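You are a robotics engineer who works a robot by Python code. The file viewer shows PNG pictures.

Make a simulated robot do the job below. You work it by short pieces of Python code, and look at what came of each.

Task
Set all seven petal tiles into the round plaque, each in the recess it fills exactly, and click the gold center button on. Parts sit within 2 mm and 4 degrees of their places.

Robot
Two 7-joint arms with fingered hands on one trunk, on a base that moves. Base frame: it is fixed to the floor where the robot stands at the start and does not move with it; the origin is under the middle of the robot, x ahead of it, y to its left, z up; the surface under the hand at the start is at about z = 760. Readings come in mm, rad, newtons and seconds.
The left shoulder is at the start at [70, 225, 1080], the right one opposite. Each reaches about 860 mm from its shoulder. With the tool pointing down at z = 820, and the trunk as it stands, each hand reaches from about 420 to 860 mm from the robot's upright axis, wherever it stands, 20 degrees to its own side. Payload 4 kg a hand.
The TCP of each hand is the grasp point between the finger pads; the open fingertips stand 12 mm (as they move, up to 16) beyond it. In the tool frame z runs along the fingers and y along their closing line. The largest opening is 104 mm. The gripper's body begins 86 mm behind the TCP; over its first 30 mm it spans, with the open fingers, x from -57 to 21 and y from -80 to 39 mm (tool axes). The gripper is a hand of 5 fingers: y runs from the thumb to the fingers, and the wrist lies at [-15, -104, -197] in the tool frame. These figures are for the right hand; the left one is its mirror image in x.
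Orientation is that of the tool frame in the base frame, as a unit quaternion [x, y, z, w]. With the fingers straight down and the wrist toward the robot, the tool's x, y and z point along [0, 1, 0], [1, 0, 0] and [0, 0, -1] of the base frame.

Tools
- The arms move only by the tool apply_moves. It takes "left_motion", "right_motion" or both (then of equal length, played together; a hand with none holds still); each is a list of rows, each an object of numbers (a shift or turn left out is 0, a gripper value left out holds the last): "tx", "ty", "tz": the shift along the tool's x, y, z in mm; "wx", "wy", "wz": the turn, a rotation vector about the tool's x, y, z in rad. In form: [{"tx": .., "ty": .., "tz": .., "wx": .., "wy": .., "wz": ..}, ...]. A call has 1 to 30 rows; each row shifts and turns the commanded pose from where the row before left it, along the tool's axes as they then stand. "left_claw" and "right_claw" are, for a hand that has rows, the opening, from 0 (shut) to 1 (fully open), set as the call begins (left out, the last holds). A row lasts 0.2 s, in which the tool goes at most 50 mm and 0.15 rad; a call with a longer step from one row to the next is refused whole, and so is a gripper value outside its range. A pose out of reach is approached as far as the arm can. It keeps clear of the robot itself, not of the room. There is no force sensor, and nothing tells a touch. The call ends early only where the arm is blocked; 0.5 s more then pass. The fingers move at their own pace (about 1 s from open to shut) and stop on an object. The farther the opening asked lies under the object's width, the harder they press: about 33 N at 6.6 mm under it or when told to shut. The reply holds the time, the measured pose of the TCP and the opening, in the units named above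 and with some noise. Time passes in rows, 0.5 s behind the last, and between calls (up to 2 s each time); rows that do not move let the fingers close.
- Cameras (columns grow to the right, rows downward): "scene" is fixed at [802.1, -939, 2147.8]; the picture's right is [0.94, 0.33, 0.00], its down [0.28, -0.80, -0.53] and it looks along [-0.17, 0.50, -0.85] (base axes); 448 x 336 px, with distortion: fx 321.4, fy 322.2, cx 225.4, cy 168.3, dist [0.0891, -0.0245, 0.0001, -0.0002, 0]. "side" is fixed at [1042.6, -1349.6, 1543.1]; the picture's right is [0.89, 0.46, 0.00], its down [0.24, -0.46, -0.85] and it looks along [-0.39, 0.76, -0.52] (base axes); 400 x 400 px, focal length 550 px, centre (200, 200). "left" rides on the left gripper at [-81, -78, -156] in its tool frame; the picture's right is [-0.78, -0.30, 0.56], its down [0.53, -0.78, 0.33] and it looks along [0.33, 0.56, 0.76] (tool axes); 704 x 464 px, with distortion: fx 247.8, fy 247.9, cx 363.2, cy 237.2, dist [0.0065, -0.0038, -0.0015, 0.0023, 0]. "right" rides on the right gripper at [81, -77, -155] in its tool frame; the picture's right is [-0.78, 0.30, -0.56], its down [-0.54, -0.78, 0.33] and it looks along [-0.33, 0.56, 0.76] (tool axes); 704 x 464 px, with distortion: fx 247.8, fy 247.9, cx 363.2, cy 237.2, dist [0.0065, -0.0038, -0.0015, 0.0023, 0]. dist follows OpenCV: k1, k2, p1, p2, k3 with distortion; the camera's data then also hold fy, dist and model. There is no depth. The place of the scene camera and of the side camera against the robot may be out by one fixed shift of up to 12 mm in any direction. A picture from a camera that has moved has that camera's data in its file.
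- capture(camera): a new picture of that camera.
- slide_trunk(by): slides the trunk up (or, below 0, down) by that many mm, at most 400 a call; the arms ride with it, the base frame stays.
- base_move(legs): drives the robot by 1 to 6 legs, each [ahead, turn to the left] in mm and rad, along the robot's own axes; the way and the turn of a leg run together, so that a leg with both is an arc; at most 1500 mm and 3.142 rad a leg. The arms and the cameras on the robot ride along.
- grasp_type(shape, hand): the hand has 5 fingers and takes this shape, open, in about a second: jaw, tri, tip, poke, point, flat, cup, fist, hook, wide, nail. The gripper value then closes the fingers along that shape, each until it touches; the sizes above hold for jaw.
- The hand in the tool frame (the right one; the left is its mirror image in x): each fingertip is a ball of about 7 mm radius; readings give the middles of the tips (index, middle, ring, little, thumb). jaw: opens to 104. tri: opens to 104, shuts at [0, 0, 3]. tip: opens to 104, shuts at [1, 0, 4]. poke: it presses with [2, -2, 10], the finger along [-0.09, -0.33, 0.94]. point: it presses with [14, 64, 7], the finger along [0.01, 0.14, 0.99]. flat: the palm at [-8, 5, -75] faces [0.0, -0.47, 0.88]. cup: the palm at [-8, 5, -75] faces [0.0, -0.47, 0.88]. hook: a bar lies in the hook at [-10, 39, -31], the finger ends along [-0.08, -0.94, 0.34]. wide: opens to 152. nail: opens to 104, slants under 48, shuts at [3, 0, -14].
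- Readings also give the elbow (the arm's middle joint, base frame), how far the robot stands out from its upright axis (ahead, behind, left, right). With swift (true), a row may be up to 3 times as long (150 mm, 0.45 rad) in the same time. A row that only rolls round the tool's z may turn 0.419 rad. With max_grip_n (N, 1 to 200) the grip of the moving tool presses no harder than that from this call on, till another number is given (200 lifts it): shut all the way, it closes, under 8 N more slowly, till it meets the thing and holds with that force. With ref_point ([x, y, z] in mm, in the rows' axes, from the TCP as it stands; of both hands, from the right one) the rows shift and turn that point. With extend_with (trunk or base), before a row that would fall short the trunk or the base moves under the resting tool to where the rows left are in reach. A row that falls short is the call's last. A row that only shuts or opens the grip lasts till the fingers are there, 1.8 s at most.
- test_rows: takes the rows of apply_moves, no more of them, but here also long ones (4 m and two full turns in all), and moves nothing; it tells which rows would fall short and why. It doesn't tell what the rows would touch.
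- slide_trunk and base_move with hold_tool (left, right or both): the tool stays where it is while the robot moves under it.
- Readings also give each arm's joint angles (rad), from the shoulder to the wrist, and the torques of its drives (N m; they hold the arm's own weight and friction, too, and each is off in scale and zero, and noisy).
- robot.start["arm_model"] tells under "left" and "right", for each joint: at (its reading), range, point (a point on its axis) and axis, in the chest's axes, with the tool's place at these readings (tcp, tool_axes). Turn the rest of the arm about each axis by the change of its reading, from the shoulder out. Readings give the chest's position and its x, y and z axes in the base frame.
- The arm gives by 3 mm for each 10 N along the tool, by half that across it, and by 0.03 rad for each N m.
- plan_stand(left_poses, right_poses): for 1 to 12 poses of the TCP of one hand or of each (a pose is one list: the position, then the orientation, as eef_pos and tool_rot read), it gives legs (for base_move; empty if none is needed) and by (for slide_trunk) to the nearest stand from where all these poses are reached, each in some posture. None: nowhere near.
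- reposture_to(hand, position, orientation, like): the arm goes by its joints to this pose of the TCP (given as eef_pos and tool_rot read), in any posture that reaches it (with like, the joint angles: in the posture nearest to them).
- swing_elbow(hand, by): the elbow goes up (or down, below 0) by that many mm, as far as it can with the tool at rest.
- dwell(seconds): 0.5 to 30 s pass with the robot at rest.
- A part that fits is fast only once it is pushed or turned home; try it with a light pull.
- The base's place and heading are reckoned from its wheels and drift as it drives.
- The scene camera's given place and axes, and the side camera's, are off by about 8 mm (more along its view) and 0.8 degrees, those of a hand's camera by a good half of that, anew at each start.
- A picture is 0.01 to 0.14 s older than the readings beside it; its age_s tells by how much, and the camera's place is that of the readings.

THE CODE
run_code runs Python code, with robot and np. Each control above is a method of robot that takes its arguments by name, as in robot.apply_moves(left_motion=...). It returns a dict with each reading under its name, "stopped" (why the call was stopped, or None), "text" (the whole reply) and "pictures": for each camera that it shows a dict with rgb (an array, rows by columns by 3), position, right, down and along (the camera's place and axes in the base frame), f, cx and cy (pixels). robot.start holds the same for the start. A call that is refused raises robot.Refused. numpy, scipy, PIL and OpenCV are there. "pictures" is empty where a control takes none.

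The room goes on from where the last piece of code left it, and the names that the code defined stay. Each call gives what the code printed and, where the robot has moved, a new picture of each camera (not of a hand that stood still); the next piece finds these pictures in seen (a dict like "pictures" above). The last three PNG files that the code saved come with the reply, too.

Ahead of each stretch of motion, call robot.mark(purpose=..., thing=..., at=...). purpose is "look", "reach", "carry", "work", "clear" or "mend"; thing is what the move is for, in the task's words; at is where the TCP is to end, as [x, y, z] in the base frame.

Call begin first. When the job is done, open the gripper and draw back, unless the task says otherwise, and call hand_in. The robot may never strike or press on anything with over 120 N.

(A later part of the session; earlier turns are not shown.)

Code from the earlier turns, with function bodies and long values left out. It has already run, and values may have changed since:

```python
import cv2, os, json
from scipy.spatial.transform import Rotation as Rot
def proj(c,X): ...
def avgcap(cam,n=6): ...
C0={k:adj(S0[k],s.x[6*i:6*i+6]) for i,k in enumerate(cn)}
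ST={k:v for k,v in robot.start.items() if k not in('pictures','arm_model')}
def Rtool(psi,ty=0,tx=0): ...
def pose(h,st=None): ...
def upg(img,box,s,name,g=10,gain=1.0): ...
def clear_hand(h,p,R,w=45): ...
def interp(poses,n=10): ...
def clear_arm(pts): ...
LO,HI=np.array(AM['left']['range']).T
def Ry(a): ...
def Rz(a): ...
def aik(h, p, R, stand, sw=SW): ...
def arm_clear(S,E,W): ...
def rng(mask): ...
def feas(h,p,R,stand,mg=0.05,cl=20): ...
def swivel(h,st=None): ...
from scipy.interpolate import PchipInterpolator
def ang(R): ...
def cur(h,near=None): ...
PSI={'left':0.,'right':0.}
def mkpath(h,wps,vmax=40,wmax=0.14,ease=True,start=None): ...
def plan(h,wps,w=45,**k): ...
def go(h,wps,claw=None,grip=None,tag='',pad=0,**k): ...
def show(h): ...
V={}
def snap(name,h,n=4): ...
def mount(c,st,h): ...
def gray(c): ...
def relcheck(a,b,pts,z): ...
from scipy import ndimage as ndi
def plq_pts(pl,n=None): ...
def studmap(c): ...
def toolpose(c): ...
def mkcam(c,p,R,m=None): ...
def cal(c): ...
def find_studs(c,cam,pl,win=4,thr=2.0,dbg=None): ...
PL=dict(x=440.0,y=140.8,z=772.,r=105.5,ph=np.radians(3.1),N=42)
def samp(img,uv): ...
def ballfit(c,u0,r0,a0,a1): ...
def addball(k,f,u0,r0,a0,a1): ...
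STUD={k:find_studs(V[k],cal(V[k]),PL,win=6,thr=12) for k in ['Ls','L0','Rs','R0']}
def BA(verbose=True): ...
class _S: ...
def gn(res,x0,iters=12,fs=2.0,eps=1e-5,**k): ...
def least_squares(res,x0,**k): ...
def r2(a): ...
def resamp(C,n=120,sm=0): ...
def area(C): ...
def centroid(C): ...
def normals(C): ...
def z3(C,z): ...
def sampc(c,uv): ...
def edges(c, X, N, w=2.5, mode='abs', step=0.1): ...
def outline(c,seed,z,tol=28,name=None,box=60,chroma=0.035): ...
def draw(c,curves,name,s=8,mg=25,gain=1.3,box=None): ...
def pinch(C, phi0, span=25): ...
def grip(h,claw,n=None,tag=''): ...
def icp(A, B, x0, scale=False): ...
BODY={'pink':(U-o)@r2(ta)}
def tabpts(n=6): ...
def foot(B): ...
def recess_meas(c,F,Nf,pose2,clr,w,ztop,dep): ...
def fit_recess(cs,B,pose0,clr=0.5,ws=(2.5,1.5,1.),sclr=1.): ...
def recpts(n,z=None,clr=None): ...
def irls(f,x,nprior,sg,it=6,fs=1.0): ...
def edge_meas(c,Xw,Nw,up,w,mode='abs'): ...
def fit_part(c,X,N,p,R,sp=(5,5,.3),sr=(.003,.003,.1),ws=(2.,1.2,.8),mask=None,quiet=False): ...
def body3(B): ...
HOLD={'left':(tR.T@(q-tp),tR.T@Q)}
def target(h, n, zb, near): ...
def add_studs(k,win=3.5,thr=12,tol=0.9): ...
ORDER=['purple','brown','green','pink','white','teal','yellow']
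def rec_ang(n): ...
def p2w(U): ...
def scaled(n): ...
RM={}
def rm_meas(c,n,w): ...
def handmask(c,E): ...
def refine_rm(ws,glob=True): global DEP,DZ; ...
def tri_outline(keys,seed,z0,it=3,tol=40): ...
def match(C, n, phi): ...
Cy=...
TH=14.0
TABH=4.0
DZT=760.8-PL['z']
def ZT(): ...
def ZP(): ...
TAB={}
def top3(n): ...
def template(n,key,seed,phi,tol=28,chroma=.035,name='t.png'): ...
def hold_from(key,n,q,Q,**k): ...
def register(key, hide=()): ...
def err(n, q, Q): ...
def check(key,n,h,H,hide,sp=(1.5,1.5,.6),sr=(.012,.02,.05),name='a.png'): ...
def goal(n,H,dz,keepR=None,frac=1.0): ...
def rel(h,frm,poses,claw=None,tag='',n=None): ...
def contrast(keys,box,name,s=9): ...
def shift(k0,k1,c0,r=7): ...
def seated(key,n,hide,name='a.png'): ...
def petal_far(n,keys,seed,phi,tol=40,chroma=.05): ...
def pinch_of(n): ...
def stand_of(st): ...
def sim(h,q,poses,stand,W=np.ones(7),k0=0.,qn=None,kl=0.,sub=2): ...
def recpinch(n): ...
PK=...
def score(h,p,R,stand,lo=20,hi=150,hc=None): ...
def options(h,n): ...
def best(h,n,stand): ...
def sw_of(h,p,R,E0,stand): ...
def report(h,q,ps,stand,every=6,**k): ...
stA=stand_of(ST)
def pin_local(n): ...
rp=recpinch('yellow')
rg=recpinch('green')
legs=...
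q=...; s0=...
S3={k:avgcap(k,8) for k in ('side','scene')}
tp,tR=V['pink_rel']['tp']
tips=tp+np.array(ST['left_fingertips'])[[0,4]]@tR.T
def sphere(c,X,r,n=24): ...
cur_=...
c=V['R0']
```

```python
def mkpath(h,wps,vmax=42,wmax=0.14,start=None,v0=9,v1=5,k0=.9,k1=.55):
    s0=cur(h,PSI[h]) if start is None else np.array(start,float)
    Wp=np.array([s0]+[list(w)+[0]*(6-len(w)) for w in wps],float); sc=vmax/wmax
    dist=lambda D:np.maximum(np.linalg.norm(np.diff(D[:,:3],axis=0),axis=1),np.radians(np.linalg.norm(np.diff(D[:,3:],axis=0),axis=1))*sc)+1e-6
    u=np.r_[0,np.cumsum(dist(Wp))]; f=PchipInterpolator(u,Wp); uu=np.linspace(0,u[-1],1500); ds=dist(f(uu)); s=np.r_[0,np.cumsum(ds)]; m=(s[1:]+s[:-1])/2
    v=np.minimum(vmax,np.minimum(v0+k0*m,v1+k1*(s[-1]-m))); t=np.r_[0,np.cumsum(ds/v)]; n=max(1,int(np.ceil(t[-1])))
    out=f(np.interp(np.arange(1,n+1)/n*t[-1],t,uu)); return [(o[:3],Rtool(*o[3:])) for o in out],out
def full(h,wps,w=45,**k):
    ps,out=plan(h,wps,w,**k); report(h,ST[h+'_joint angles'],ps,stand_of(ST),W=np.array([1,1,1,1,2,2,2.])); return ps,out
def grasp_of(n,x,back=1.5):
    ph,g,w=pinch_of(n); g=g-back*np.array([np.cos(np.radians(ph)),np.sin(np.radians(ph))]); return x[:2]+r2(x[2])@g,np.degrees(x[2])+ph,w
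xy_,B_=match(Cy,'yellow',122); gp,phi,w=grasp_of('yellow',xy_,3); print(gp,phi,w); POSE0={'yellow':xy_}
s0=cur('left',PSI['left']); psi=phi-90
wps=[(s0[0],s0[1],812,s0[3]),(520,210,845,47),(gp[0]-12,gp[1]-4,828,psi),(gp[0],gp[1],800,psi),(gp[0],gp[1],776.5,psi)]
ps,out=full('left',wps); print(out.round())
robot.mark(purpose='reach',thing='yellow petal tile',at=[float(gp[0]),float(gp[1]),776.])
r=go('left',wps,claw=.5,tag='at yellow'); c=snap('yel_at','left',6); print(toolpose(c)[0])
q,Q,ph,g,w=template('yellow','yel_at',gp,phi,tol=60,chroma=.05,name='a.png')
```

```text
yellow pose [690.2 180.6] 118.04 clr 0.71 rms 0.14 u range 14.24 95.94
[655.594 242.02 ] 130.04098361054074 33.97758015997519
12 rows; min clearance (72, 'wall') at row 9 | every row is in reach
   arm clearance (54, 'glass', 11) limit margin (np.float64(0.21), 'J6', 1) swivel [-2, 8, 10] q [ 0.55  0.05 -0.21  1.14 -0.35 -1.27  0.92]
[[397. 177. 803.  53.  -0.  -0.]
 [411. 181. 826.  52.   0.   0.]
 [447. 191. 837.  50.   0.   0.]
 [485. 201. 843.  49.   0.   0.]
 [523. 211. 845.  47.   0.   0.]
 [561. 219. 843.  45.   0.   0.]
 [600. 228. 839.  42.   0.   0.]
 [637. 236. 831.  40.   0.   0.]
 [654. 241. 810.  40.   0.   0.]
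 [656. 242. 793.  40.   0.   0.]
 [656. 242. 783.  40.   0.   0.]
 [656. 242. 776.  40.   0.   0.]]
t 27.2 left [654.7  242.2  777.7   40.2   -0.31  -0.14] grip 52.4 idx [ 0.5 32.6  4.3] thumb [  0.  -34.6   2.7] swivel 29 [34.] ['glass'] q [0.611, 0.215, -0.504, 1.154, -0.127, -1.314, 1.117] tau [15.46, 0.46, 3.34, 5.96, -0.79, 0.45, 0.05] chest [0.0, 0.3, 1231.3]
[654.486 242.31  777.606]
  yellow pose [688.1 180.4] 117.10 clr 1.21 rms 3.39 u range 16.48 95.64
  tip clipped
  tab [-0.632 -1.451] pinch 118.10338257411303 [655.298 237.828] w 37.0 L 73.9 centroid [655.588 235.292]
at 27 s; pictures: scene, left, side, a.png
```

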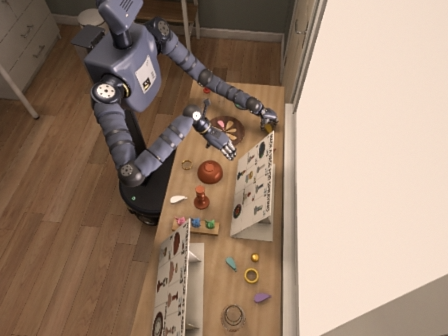

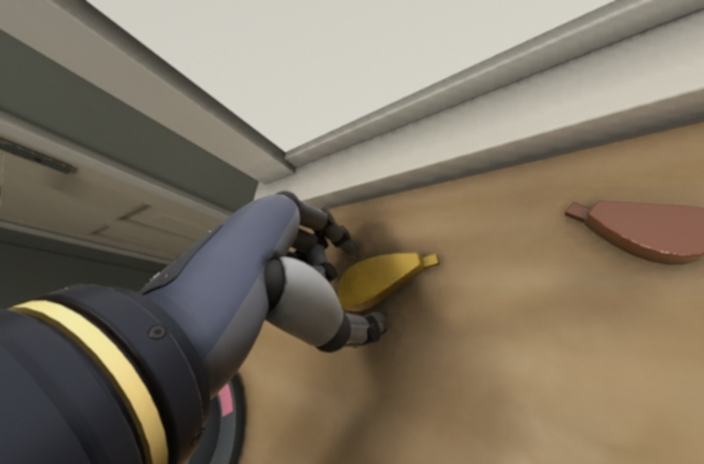

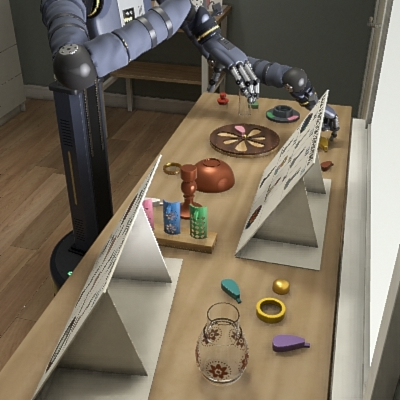

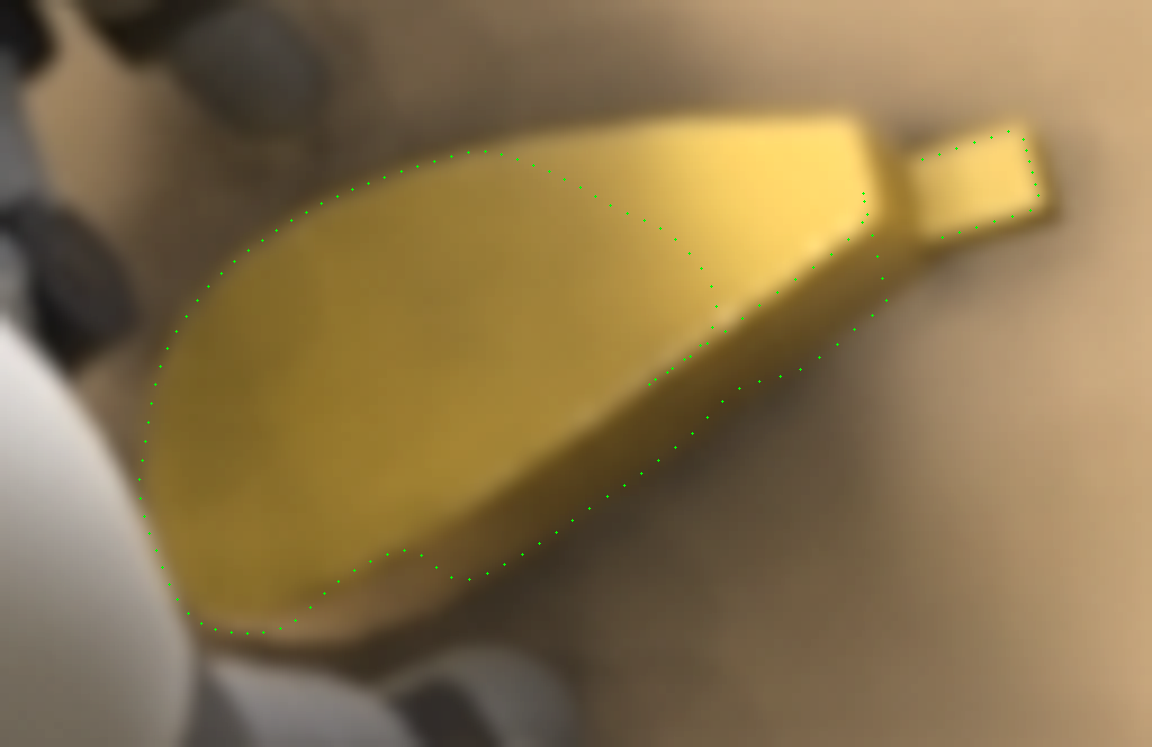

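```python
def model_body(n,clr=.68):
    U=(RM[n][0]-clr*RM[n][1])[:-18]@r2(rec_ang(n)); U=U[U[:,0]>24.5]; i=np.argsort(np.arctan2(*(U-(U[:,0].mean(),1)).T[::-1])); U=U[i]
    Pk=BODY['pink']; tip=Pk[Pk[:,0]<22.6]; tip=tip[np.argsort(-tip[:,1])]
    return resamp(np.r_[U,tip],120,.5)
for n in ORDER:
    if n!='pink': BODY[n]=model_body(n); TAB[n]=TAB['pink'].copy()
def vis_mask(c,Xw):
    u=proj(c,Xw); poly=np.array([(0,290),(230,200),(285,252),(315,262),(335,285),(345,308),(350,330),(265,325),(200,464),(0,464)],np.float32)
    if c['hand']=='right': poly=np.c_[722-poly[:,0],poly[:,1]].astype(np.float32)
    return np.array([cv2.pointPolygonTest(poly,(float(a),float(b)),False)<0 for a,b in u])*1.
def hold_from(key,n,q,Q,**k):
    c=V[key]; tp,tR=c.get('tp') or toolpose(c); X,N=top3(n); q,Q=fit_part(cal(c),X,N,q,Q,mask=vis_mask(cal(c),q+X@Q.T),**k); return (tR.T@(q-tp),tR.T@Q),q,Q
def on_table(key,n,x,name='a.png',ws=(3,2,1.2,.8),sz=.5):
    H,q,Q=hold_from(key,n,np.r_[x[:2],ZT()],Rz(x[2]),sp=(5,5,sz),sr=(.002,.002,.1),ws=ws); x=np.r_[q[:2],np.arctan2(Q[1,0],Q[0,0])]
    gp,phi,w=grasp_of(n,x,0); tp,tR=V[key].get('tp') or toolpose(V[key]); print('  pose',x[:2].round(1),'%.2f'%np.degrees(x[2]),'z %.2f'%q[2],'widest in tool',(tR.T@(np.r_[gp,q[2]]-tp)).round(1),'phi %.1f'%phi)
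    if name: draw(cal(V[key]),[(q+top3(n)[0]@Q.T,(0,255,0)),(q+z3(BODY[n],0)[::2]@Q.T,(255,255,0))],name,s=9,mg=14)
    return H,x
H,x=on_table('yel_at','yellow',xy_,sz=3,name=None)
H,x=on_table('yel_at','yellow',xy_)
```

```text
fit d [-0.31 -0.05 -0.53] [ 0.01  0.06 -0.25] ± [0.13 0.23 0.46] [0.11 0.11 0.14] mad 0.19 n 123 out 14
  pose [689.6 180.4] 117.79 z 760.24 widest in tool [ 2.3  0.4 17.4] phi 129.8
  fit d [-0.39 -0.2  -0.21] [-0.01  0.06 -0.19] ± [0.11 0.18 0.34] [0.11 0.11 0.13] mad 0.19 n 123 out 14
  pose [689.6 180.3] 117.85 z 760.56 widest in tool [ 2.2  0.2 17. ] phi 129.9
at 27 s; pictures: a.png
```

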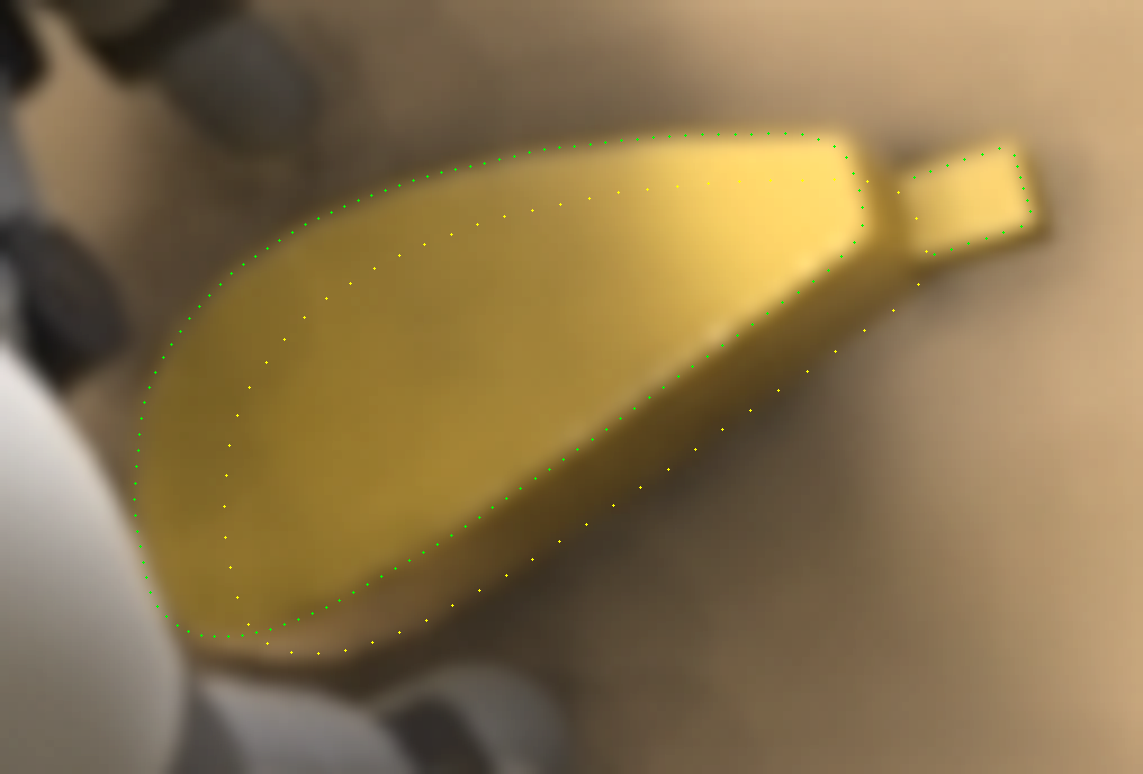

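```python
def refine_body(key,n,x,z=None,lim=.6):
    c=cal(V[key]); q=np.r_[x[:2],ZT() if z is None else z]; Q=Rz(x[2]); B=BODY[n]; N=normals(B)
    off,g,_,_=edges(c,q+z3(B,TH)@Q.T,z3(N,0)@Q.T,w=.9); w=np.clip(g/20,0,1)**2*vis_mask(c,q+z3(B,TH)@Q.T)*(np.abs(off)<1)
    d=ndi.gaussian_filter1d(off*w,1.2,mode='wrap')/(ndi.gaussian_filter1d(w,1.2,mode='wrap')+.25); BODY[n]=resamp(B+N*np.clip(d,-lim,lim)[:,None],120)
    t,tn=tabpts(); d0=TAB[n].copy(); E,nn,wt=edge_meas(c,q+z3(t+d0,TABH)@Q.T,z3(tn,0)@Q.T,Q[:,2],1.)
    TAB[n],_,_=irls(lambda d:np.r_[((proj(c,q+z3(t+d,TABH)@Q.T)-E)*nn).sum(1)*wt/.4,(d-d0)/.3],d0,2,[1,1])
    print('  tab',TAB[n],end=''); xm,_=match(BODY[n],n,13.5); print('  (frame shift',xm.round(3),')')
refine_body('yel_at','yellow',x,760.5)
p,R=pose('left'); r=rel('left',(p,R),[(p-(0,0,1.8),R)],tag='lower')
r=grip('left',0,10,'close yellow'); snap('yel_closed','left',6); print(toolpose(V['yel_closed'])[0])
H,x=on_table('yel_closed','yellow',x); HOLD['left']=H
```

```text
tab [ 0.037 -0.621]  yellow pose [0.1 0.1] -0.09 clr 0.78 rms 0.12 u range 20.97 96.04
  (frame shift [ 0.107  0.066 -0.002  0.78 ] )
t 27.8 left [655.   242.8  775.2   40.2   -0.16  -0.2 ] grip 52.4 idx [ 0.5 32.6  4.3] thumb [  0.  -34.6   2.7] swivel 30 [34.] ['glass'] q [0.611, 0.213, -0.504, 1.143, -0.129, -1.306, 1.119] tau [15.94, 0.26, 3.16, 5.91, -0.74, 0.37, 0.1] chest [0.0, 0.2, 1231.3]
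t 29.5 left [655.   242.9  775.4   40.2   -0.16  -0.2 ] grip 29.9 idx [-1.  19.6  4.6] thumb [  0.8 -24.1   2.9] swivel 30 [34.] ['glass'] q [0.611, 0.213, -0.504, 1.143, -0.129, -1.306, 1.119] tau [15.08, 0.33, 3.5, 6.47, -0.72, 0.36, 0.11] chest [-0.1, 0.2, 1231.3]
[654.458 242.581 775.665]
  fit d [-0.95 -0.41  0.27] [ 0.02  0.04 -0.22] ± [0.1  0.17 0.34] [0.11 0.11 0.13] mad 0.11 n 117 out 11
  pose [688.5 179.8] 117.63 z 761.04 widest in tool [ 2.3 -0.8 14.6] phi 129.6
at 30 s; pictures: scene, left, side, a.png
```

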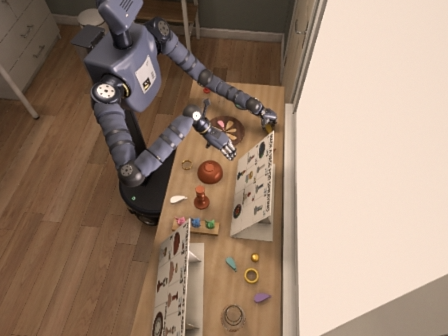

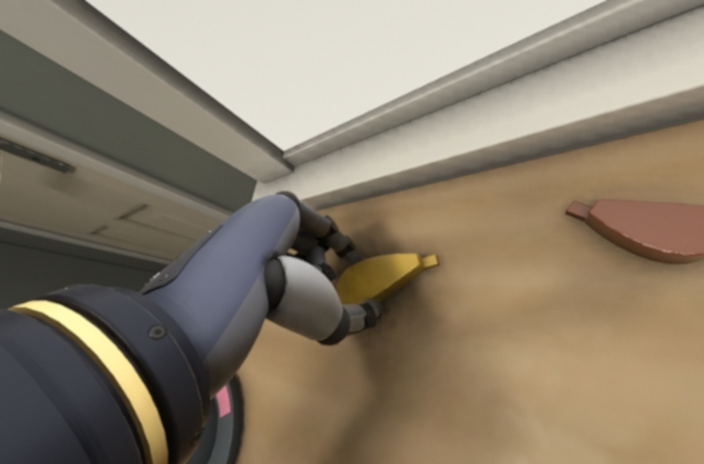

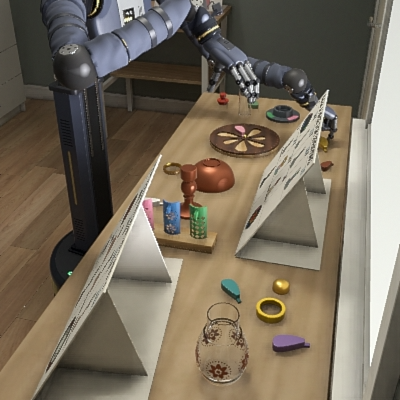

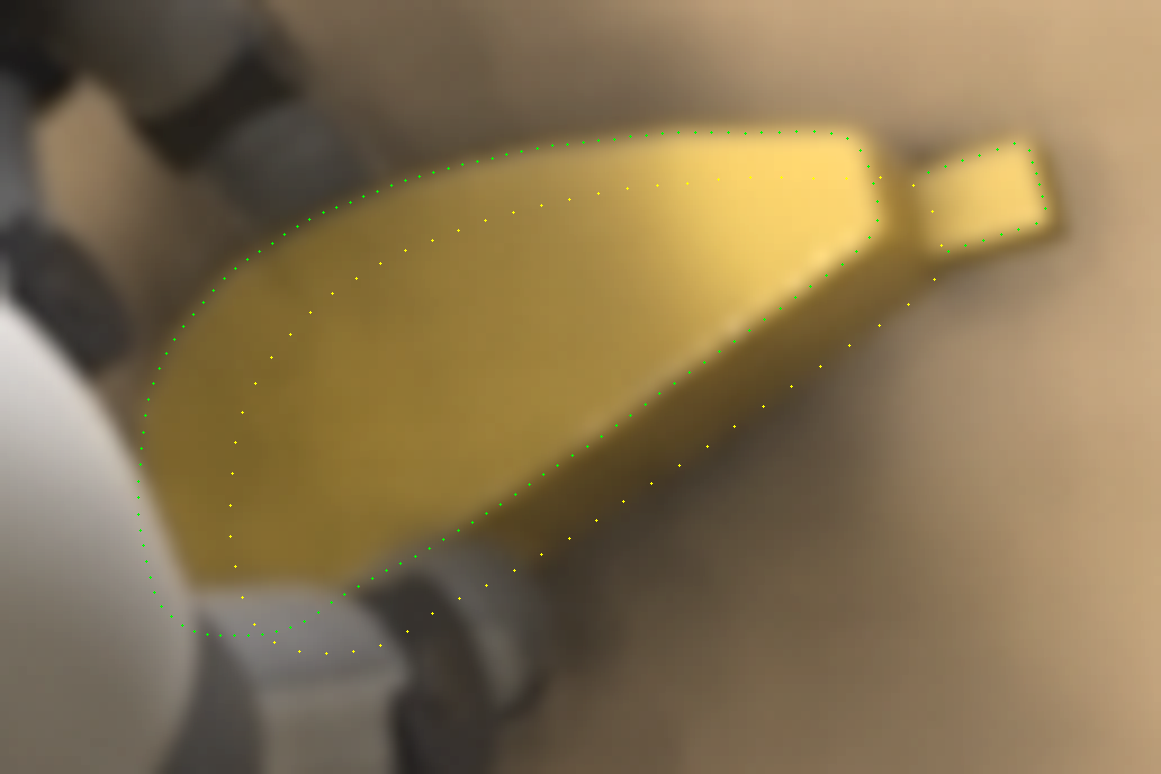

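```python
def target(h,n,dz,near):
    p,R=goal(n,HOLD[h],dz); a=list(ang(R)); a[0]=(a[0]-near+180)%360-180+near; return np.r_[p,a]
T=target('left','yellow',5,-153); print(T); s0=cur('left',PSI['left'])
wps=[(s0[0]-2,s0[1]-1,805,s0[3]-2),(600,190,830,-40),(510,105,830,-120),(T[0]+3,T[1]+2,812,T[3]+2,T[4],T[5]),T]
ps,out=full('left',wps,w=34)
for W in (np.ones(7),np.array([1,1,1,1,4,4,4.])):
    o=sim('left',ST['left_joint angles'],ps,stand_of(ST),W=W); print([(pts[3].round().tolist(),round(arm_clear(pts[1],pts[3][None],pts[5])[0][0])) for qq,pts in o[::3]])
```

```text
[ 450.81    65.752  796.511 -153.855   -0.179   -0.219]
28 rows; min clearance (78, 'wall') at row 0 | every row is in reach
   arm clearance (31, 'glass', 3) limit margin (np.float64(0.15), 'J6', 25) swivel [30, 38, 44, 44, 44, 44] q [ 0.76  0.22 -0.9   1.19  1.29 -1.85 -1.92]
[([270.0, 289.0, 977.0], 35), ([251.0, 329.0, 975.0], 31), ([240.0, 364.0, 984.0], 39), ([241.0, 387.0, 1000.0], 52), ([252.0, 392.0, 1012.0], 60), ([270.0, 380.0, 1018.0], 63), ([290.0, 359.0, 1024.0], 66), ([307.0, 334.0, 1029.0], 70), ([315.0, 309.0, 1026.0], 68), ([315.0, 297.0, 1022.0], 65)]
[([270.0, 289.0, 976.0], 35), ([249.0, 323.0, 972.0], 30), ([236.0, 350.0, 975.0], 33), ([235.0, 366.0, 983.0], 39), ([245.0, 368.0, 990.0], 43), ([262.0, 355.0, 996.0], 46), ([280.0, 333.0, 1000.0], 46), ([293.0, 306.0, 1002.0], 50), ([294.0, 278.0, 995.0], 51), ([292.0, 268.0, 990.0], 52)]
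at 30 s; pictures: scene, side
```

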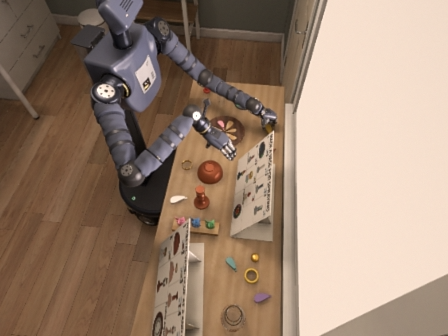

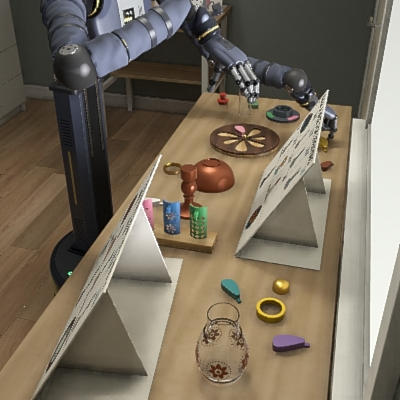

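```python
wps=[(s0[0]-2,s0[1]-2,810,s0[3]-2),(605,185,850,-35),(510,100,840,-120),(T[0]+3,T[1]+2,812,T[3]+2,T[4],T[5]),T]
ps,out=full('left',wps,w=34)
robot.mark(purpose='carry',thing='yellow petal tile',at=[float(T[0]),float(T[1]),790.])
r=go('left',wps,tag='hover yellow'); snap('yel_hov','left',6); print(toolpose(V['yel_hov'])[0])
H1,q,Q=check('yel_hov','yellow','left',HOLD['left'],['pink','yellow'],sp=(1.5,1.5,.5),sr=(.015,.04,.05))
```

```text
29 rows; min clearance (78, 'wall') at row 0 | every row is in reach
   arm clearance (35, 'glass', 0) limit margin (np.float64(0.14), 'J6', 26) swivel [28, 36, 42, 42, 44, 44] q [ 0.75  0.22 -0.89  1.19  1.28 -1.85 -1.92]
t 35.7 left [ 449.4    63.9   795.1  -153.85   -0.21   -0.53] grip 29.5 idx [ 0.1 20.   4.5] thumb [ -1.5 -24.3   2.6] swivel 53 [62.] ['glass'] q [0.813, 0.26, -1.016, 1.194, 1.405, -1.778, -1.894] tau [14.99, -1.72, 5.3, 3.76, 0.62, -0.16, 0.0] chest [-0.1, 0.1, 1230.4]
[449.413  64.131 795.527]
yel_hov 36 studs rms 0.30 [ 0.099  0.3    1.097  0.001 -0.001 -0.   ]
  view shift [0.36 0.52 0.88] [0.04 0.   0.02]
  fit d [0.28 0.45 0.25] [-1.33 -1.05  0.74] ± [0.15 0.18 0.4 ] [0.4  0.45 0.24] mad 0.13 n 120 out 14
  err tab [ 0.84 -1.41  3.99] mid [ 0.78 -0.63  5.5 ] end [ 0.72 -0.22  6.31] roll/pitch/yaw [ 0.46 -1.54  0.81]
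at 36 s; pictures: scene, left, side, a.png
```

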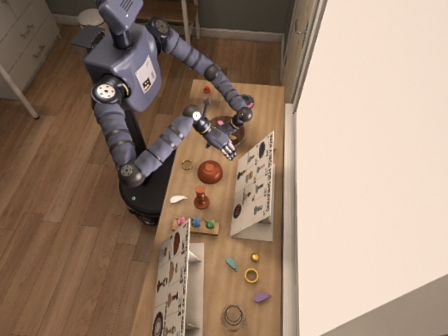

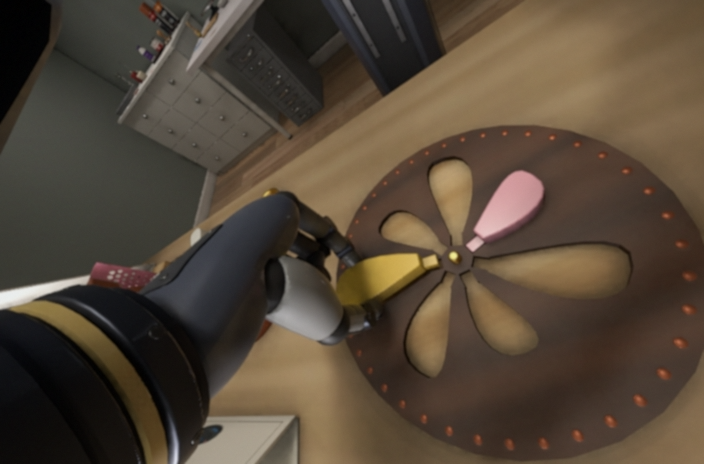

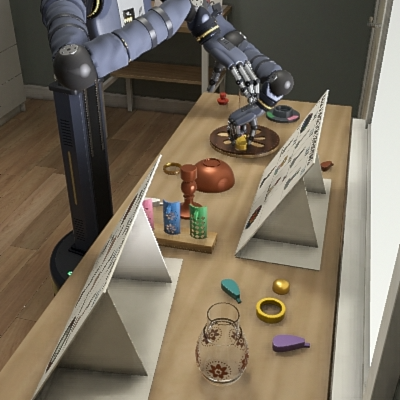

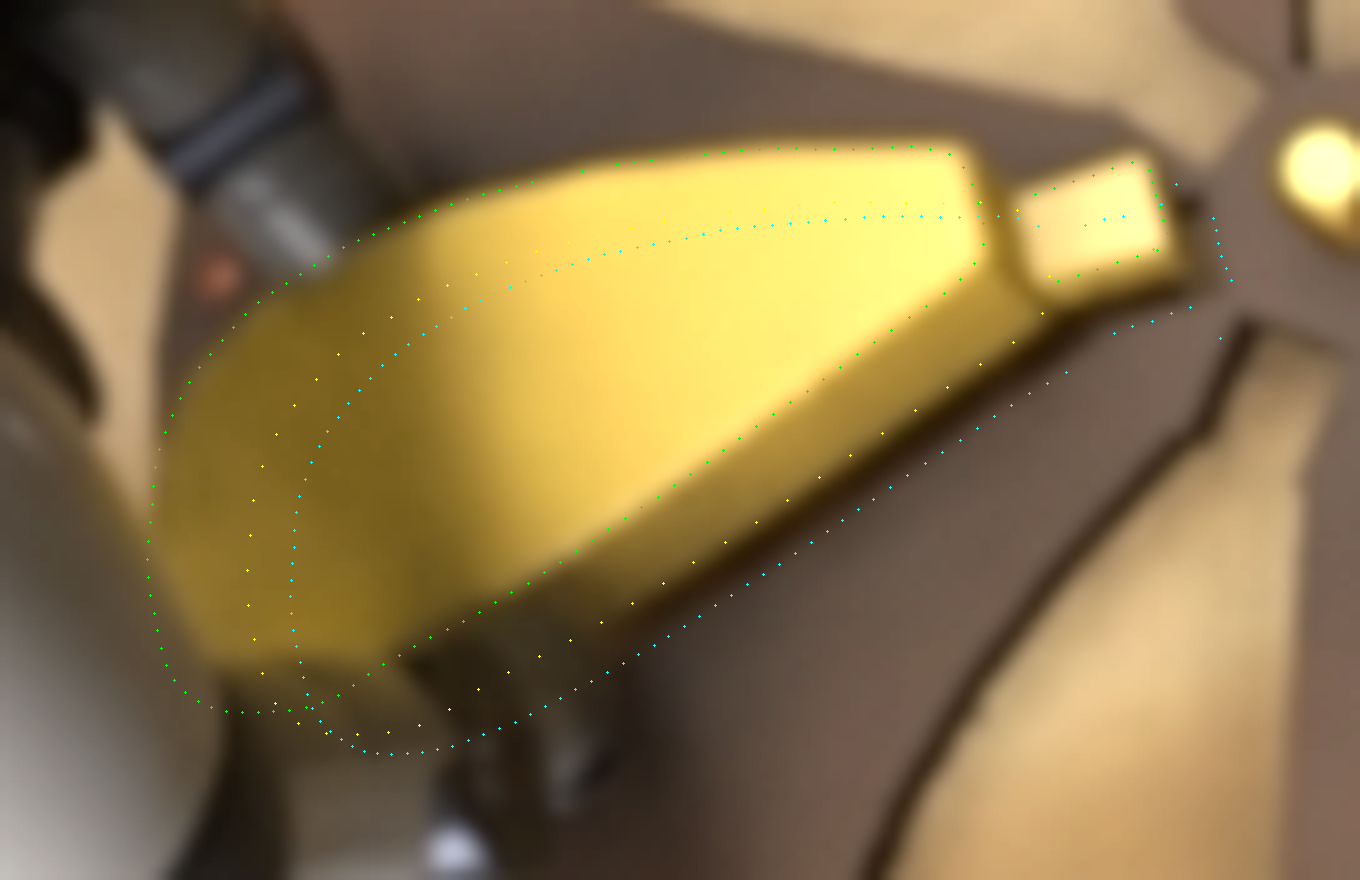

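```python
for k in ['pink_low','pink_in','pink_in2','pink_up','pink_sh','pink_in3','pink_up2','pink_low2','pink_in4']: STUD.pop(k,None)
snap('R2','right',8); V['R2']['tp']=V['R0']['tp']; add_studs('R2',win=5)
BA()
register('pink_rel',['pink']); register('yel_hov',['pink','yellow'])
def fit_multi(keys,n,p,R,sp=(2,2,3),sr=(.05,.05,.05),ws=(2,1.2,.8),masks=None):
    X,N=top3(n); x=np.zeros(6); ctr=X.mean(0); sg=np.r_[sp,sr]; pc=p+R@ctr; cs=[cal(V[k]) for k in keys]
    def P(x): Q=Rot.from_rotvec(x[3:]).as_matrix()@R; return pc+x[:3]-Q@ctr,Q
    for w in ws:
        q,Q=P(x); M=[edge_meas(c,q+X@Q.T,N@Q.T,Q[:,2],w) for c in cs]; mk=[vis_mask(c,q+X@Q.T) for c in cs]
        def f(x): q,Q=P(x); return np.r_[np.concatenate([((proj(c,q+X@Q.T)-E)*nn).sum(1)*wt*m/.4 for c,(E,nn,wt),m in zip(cs,M,mk)]),x/sg]
        x,rr,s_=irls(f,x,6,sg)
    q,Q=P(x); print('  ±',s_[:3].round(2),'mad %.2f'%(np.median(np.abs(rr))*.4)); err(n,q,Q); return q,Q
def home(n,dz=-4.): return np.array([PL['x'],PL['y'],ZP()+dz]),Rz(PL['ph']+rec_ang(n))
q,Q=fit_multi(['pink_rel','yel_hov'],'pink',*home('pink'))
q,Q=fit_multi(['yel_hov'],'pink',*home('pink'))
draw(cal(V['yel_hov']),[(q+top3('pink')[0]@Q.T,(0,255,0)),(z3(p2w(RM['pink'][0]),ZP()),(0,255,255))],'a.png',s=9,mg=14)
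H1,q,Q=check('yel_hov','yellow','left',H1,['pink','yellow'],sp=(1.5,1.5,.5),sr=(.015,.04,.05),name=None)
draw(cal(V['R2']),[(q+top3('yellow')[0]@Q.T,(0,255,0)),(q+z3(BODY['yellow'],0)[::2]@Q.T,(255,255,0))],'b.png',s=9,box=(0,215,130,335))
```

```text
R2 9 studs rms 0.20 [ 0.594 -0.237  0.432  0.001  0.001 -0.001]
cost 84.8 n 626
left [-5.2132, -5.2024, -4.8845, 0.0057, -0.0023, -0.0011] ± [0.3554, 0.3253, 0.6272, 0.0007, 0.0008, 0.0015]
right [3.679, -3.8759, -8.4548, 0.001, -0.0127, 0.001] ± [1.2074, 1.4172, 0.8779, 0.0032, 0.0029, 0.0017]
pl [433.0314, 134.7601, 777.3696, 105.1178, 0.0553] ± [0.2927, 0.2784, 0.6963, 0.1329, 0.0015]
zt [761.1245] ± [1.1807]
{'m_left': 1.1, 'm_right': 1.5}
pink_rel 35 studs rms 0.17 [ 0.41   0.176  0.121 -0.     0.002  0.001]
  view shift [-0.03  0.1   0.2 ] [0.01 0.03 0.03]
yel_hov 36 studs rms 0.30 [ 0.076 -0.012  0.761  0.    -0.    -0.   ]
  view shift [0.21 0.16 0.56] [0.04 0.03 0.03]
  ± [0.04 0.04 0.06] mad 0.19
  err tab [ 0.19  0.23 -3.6 ] mid [ 0.2   0.08 -3.28] end [ 0.21 -0.01 -3.11] roll/pitch/yaw [-0.41 -0.5  -0.23]
  ± [0.16 0.06 0.35] mad 0.15
  err tab [ 0.3   0.59 -3.86] mid [ 0.29  0.8  -4.21] end [ 0.27  0.91 -4.37] roll/pitch/yaw [1.03 0.58 0.31]
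yel_hov 36 studs rms 0.30 [ 0.076 -0.012  0.761  0.    -0.    -0.   ]
  view shift [0.21 0.16 0.56] [0.04 0.03 0.03]
  fit d [-0.03  0.14  0.11] [-0.39 -0.18  0.21] ± [0.15 0.18 0.4 ] [0.42 0.46 0.25] mad 0.13 n 119 out 14
  err tab [ 0.98 -1.6   3.59] mid [ 0.9  -0.61  5.53] end [ 0.82 -0.09  6.56] roll/pitch/yaw [ 0.52 -1.96  1.03]
at 36 s; pictures: a.png, b.png
```

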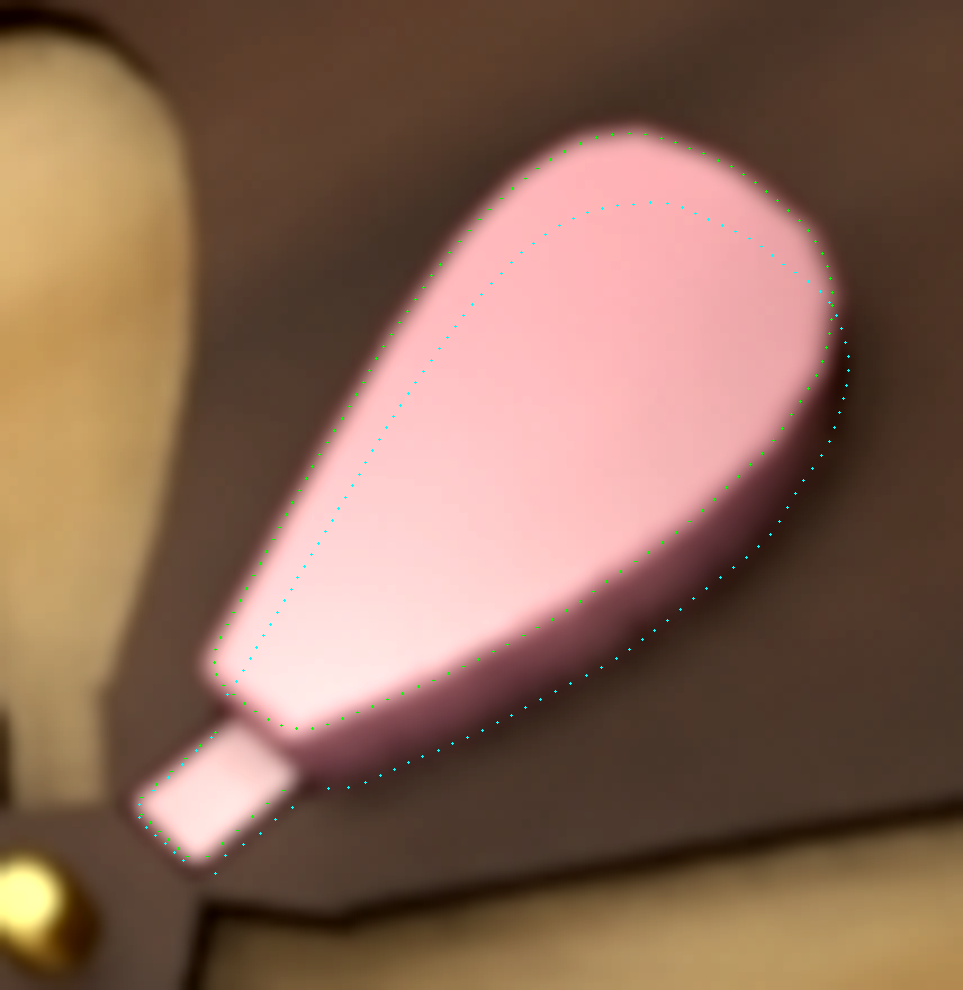

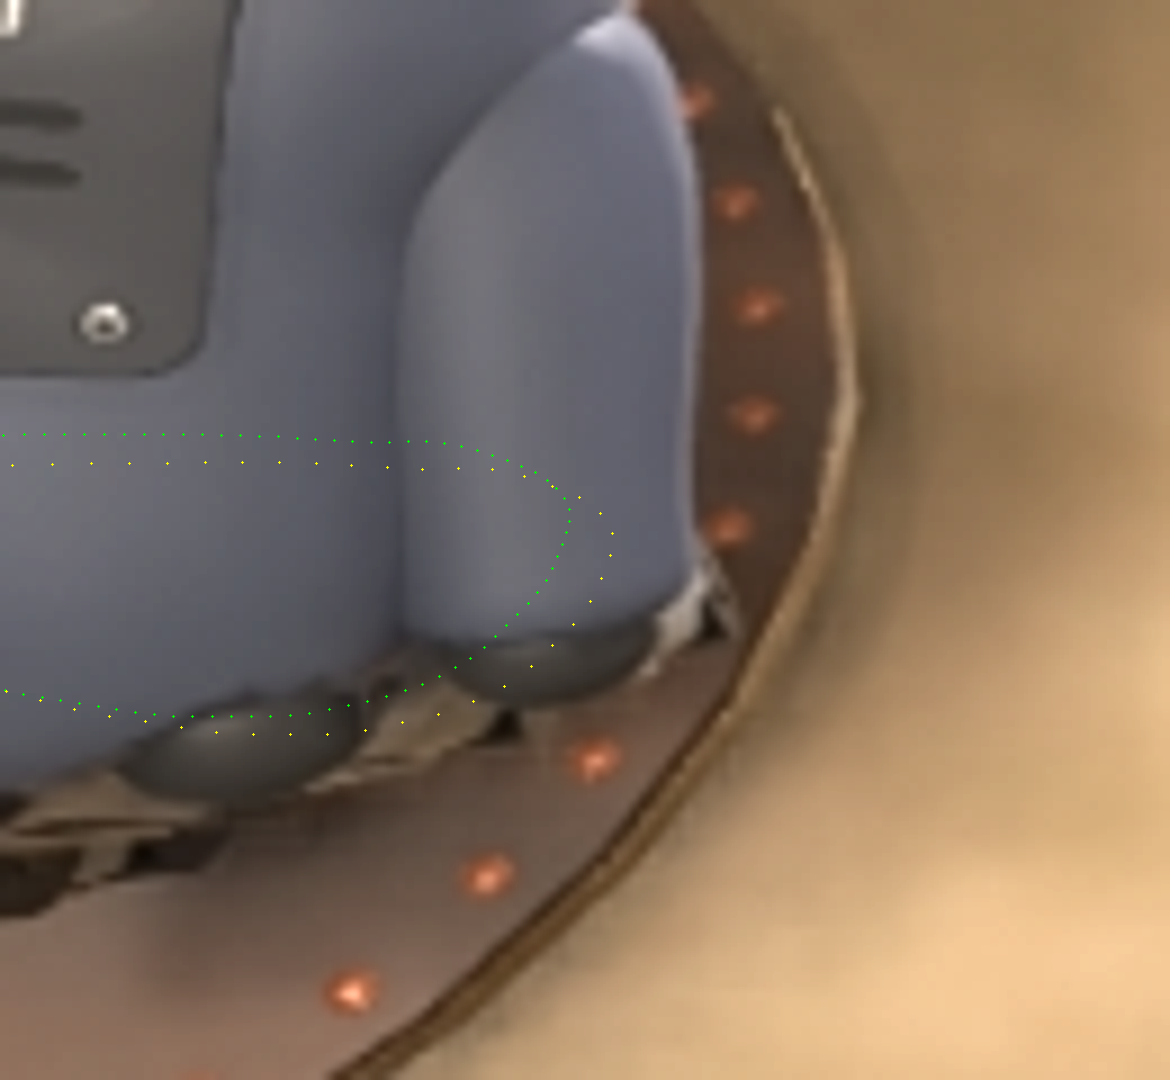

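```python
TH=15.; TABH=5.; DZT-=1.; DEP=4.35
H1=(H1[0]-H1[1][:,2]*1.0,H1[1])
def home(n,dz=-4.4): return np.array([PL['x'],PL['y'],ZP()+dz]),Rz(PL['ph']+rec_ang(n))
def step(h,n,key,H,dz,newkey,hide,frac=0.,gain=1.,two=False,sp=(1,1,.25),sr=(.012,.02,.03)):
    frm=V[key]['tp']; p,R=goal(n,H,dz,frm[1],frac); p[:2]=frm[0][:2]+gain*(p[:2]-frm[0][:2]); print('move',(p-frm[0]).round(2),np.round(np.subtract(ang(R),ang(frm[1])),2))
    ps=[(p,R)] if not two else [(np.r_[p[:2],frm[0][2]-.3*(frm[0][2]-p[2])*(dz>0)],R),((p+(0,0,.4*(frm[0][2]-p[2]))),R),(p,R)]
    rel(h,frm,ps,tag=newkey); snap(newkey,h,6); H2,q,Q=check(newkey,n,h,H,hide,sp=sp,sr=sr); print('  miss',(V[newkey]['tp'][0]-p).round(2)); return H2
H2=step('left','yellow','yel_hov',H1,1.8,'yel_low',['pink','yellow'],frac=.6)
```

```text
move [ 0.44  0.78 -2.69] [-1.03 -1.22 -0.05]
t 36.3 left [ 451.4    65.4   794.   -155.1    -1.34   -0.45] grip 29.5 idx [ 0.1 20.   4.5] thumb [ -1.5 -24.3   2.6] swivel 52 [63.] ['glass'] q [0.827, 0.243, -1.031, 1.159, 1.396, -1.794, -1.909] tau [15.42, -1.68, 5.64, 4.3, 0.65, -0.31, 0.01] chest [-0.0, -0.1, 1230.4]
yel_low 36 studs rms 0.31 [-0.531 -0.732 -0.265  0.002 -0.001  0.002]
  view shift [-0.1  -0.35 -0.58] [ 0.06 -0.01  0.14]
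  fit d [0.09 0.09 0.02] [-0.37  0.15 -0.07] ± [0.1  0.12 0.23] [0.37 0.42 0.23] mad 0.13 n 120 out 12
  err tab [0.21 1.01 1.2 ] mid [0.2  0.83 2.25] end [0.2  0.75 2.81] roll/pitch/yaw [ 0.09 -1.08 -0.18]
  miss [ 0.78 -0.02  0.24]
at 36 s; pictures: scene, side, a.png
```

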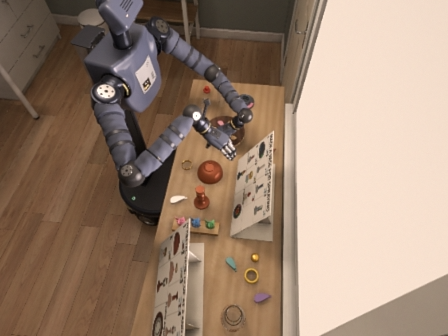

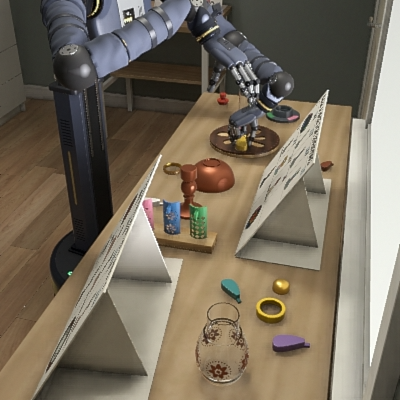

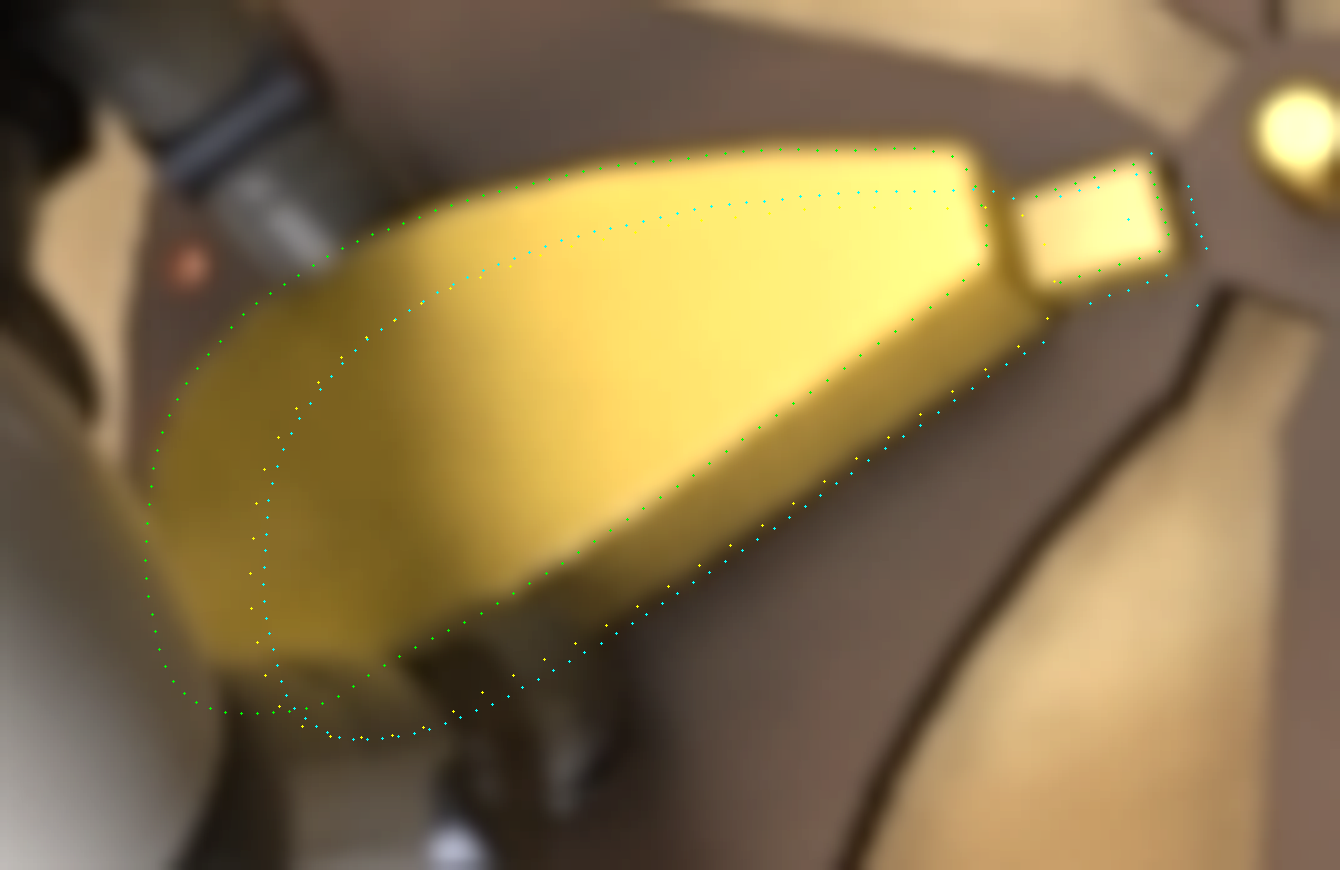

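```python
H3=step('left','yellow','yel_low',H2,1.0,'yel_low2',['pink','yellow'])
```

```text
move [-0.85 -0.   -1.11] [ 0.18  0.   -0.  ]
t 36.8 left [ 449.2    65.    791.7  -154.84   -1.6    -0.47] grip 29.4 idx [ 0.1 20.   4.5] thumb [ -0.7 -23.5   3.7] swivel 52 [62.] ['glass'] q [0.824, 0.243, -1.031, 1.161, 1.396, -1.791, -1.904] tau [14.71, -0.98, 6.05, 4.48, 0.69, -0.24, 0.09] chest [-0.1, 0.0, 1230.4]
yel_low2 37 studs rms 0.28 [ 0.613 -0.604  0.812  0.002 -0.    -0.001]
  view shift [ 0.67 -0.07  0.47] [0.08 0.04 0.02]
  fit d [ 0.09 -0.04  0.01] [-0.27 -0.12 -0.13] ± [0.1  0.11 0.23] [0.35 0.42 0.23] mad 0.11 n 120 out 11
  err tab [ 0.34 -0.05 -0.24] mid [ 0.33 -0.1   0.94] end [ 0.33 -0.12  1.55] roll/pitch/yaw [ 0.08 -1.2  -0.04]
  miss [-0.07 -0.27 -0.3 ]
at 37 s; pictures: scene, side, a.png
```

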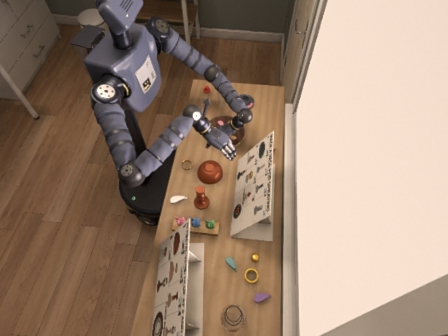

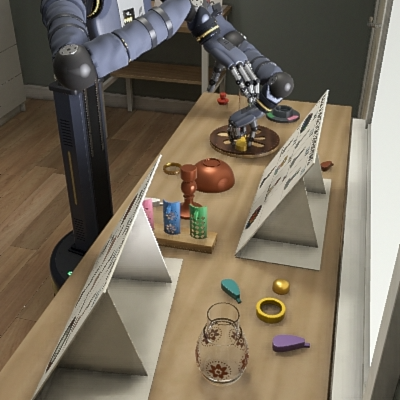

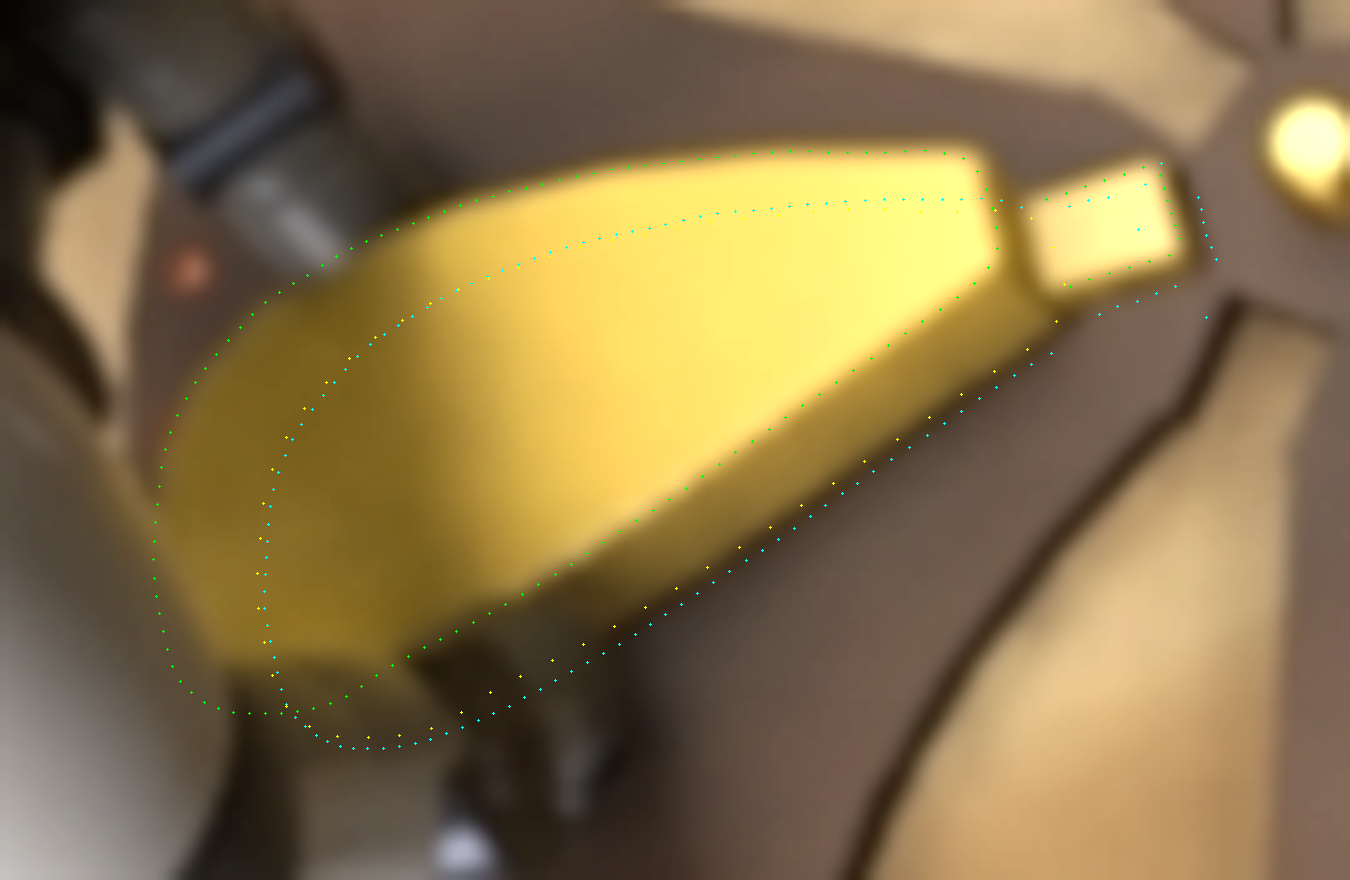

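```python
print(V['yel_low2']['tp'][0])
H4=step('left','yellow','yel_low2',H3,-1.6,'yel_in',['pink','yellow'],gain=.5); print(V['yel_in']['tp'][0])
```

```text
[449.932  64.784 792.233]
move [ 0.01  0.17 -2.37] [0.04 0.   0.  ]
t 37.3 left [ 450.7    66.    789.8  -154.69   -1.6    -0.47] grip 29.5 idx [ 0.1 20.   4.5] thumb [ -0.7 -23.5   3.7] swivel 53 [64.] ['glass'] q [0.824, 0.243, -1.031, 1.152, 1.395, -1.787, -1.911] tau [15.49, -1.51, 5.56, 4.25, 0.52, -0.19, -0.02] chest [-0.2, 0.1, 1230.4]
yel_in 37 studs rms 0.29 [-0.962 -0.199 -0.294  0.003 -0.002 -0.001]
  view shift [-0.69  0.5  -0.74] [ 0.09 -0.01  0.  ]
  fit d [ 0.12 -0.33 -0.03] [-0.16  0.13 -0.22] ± [0.1  0.12 0.23] [0.35 0.42 0.23] mad 0.12 n 118 out 12
  err tab [-0.52  0.99 -2.65] mid [-0.53  0.78 -1.35] end [-0.53  0.68 -0.68] roll/pitch/yaw [-0.09 -1.33 -0.21]
  miss [0.61 1.25 0.09]
[450.556  66.211 789.948]
at 37 s; pictures: scene, side, a.png
```

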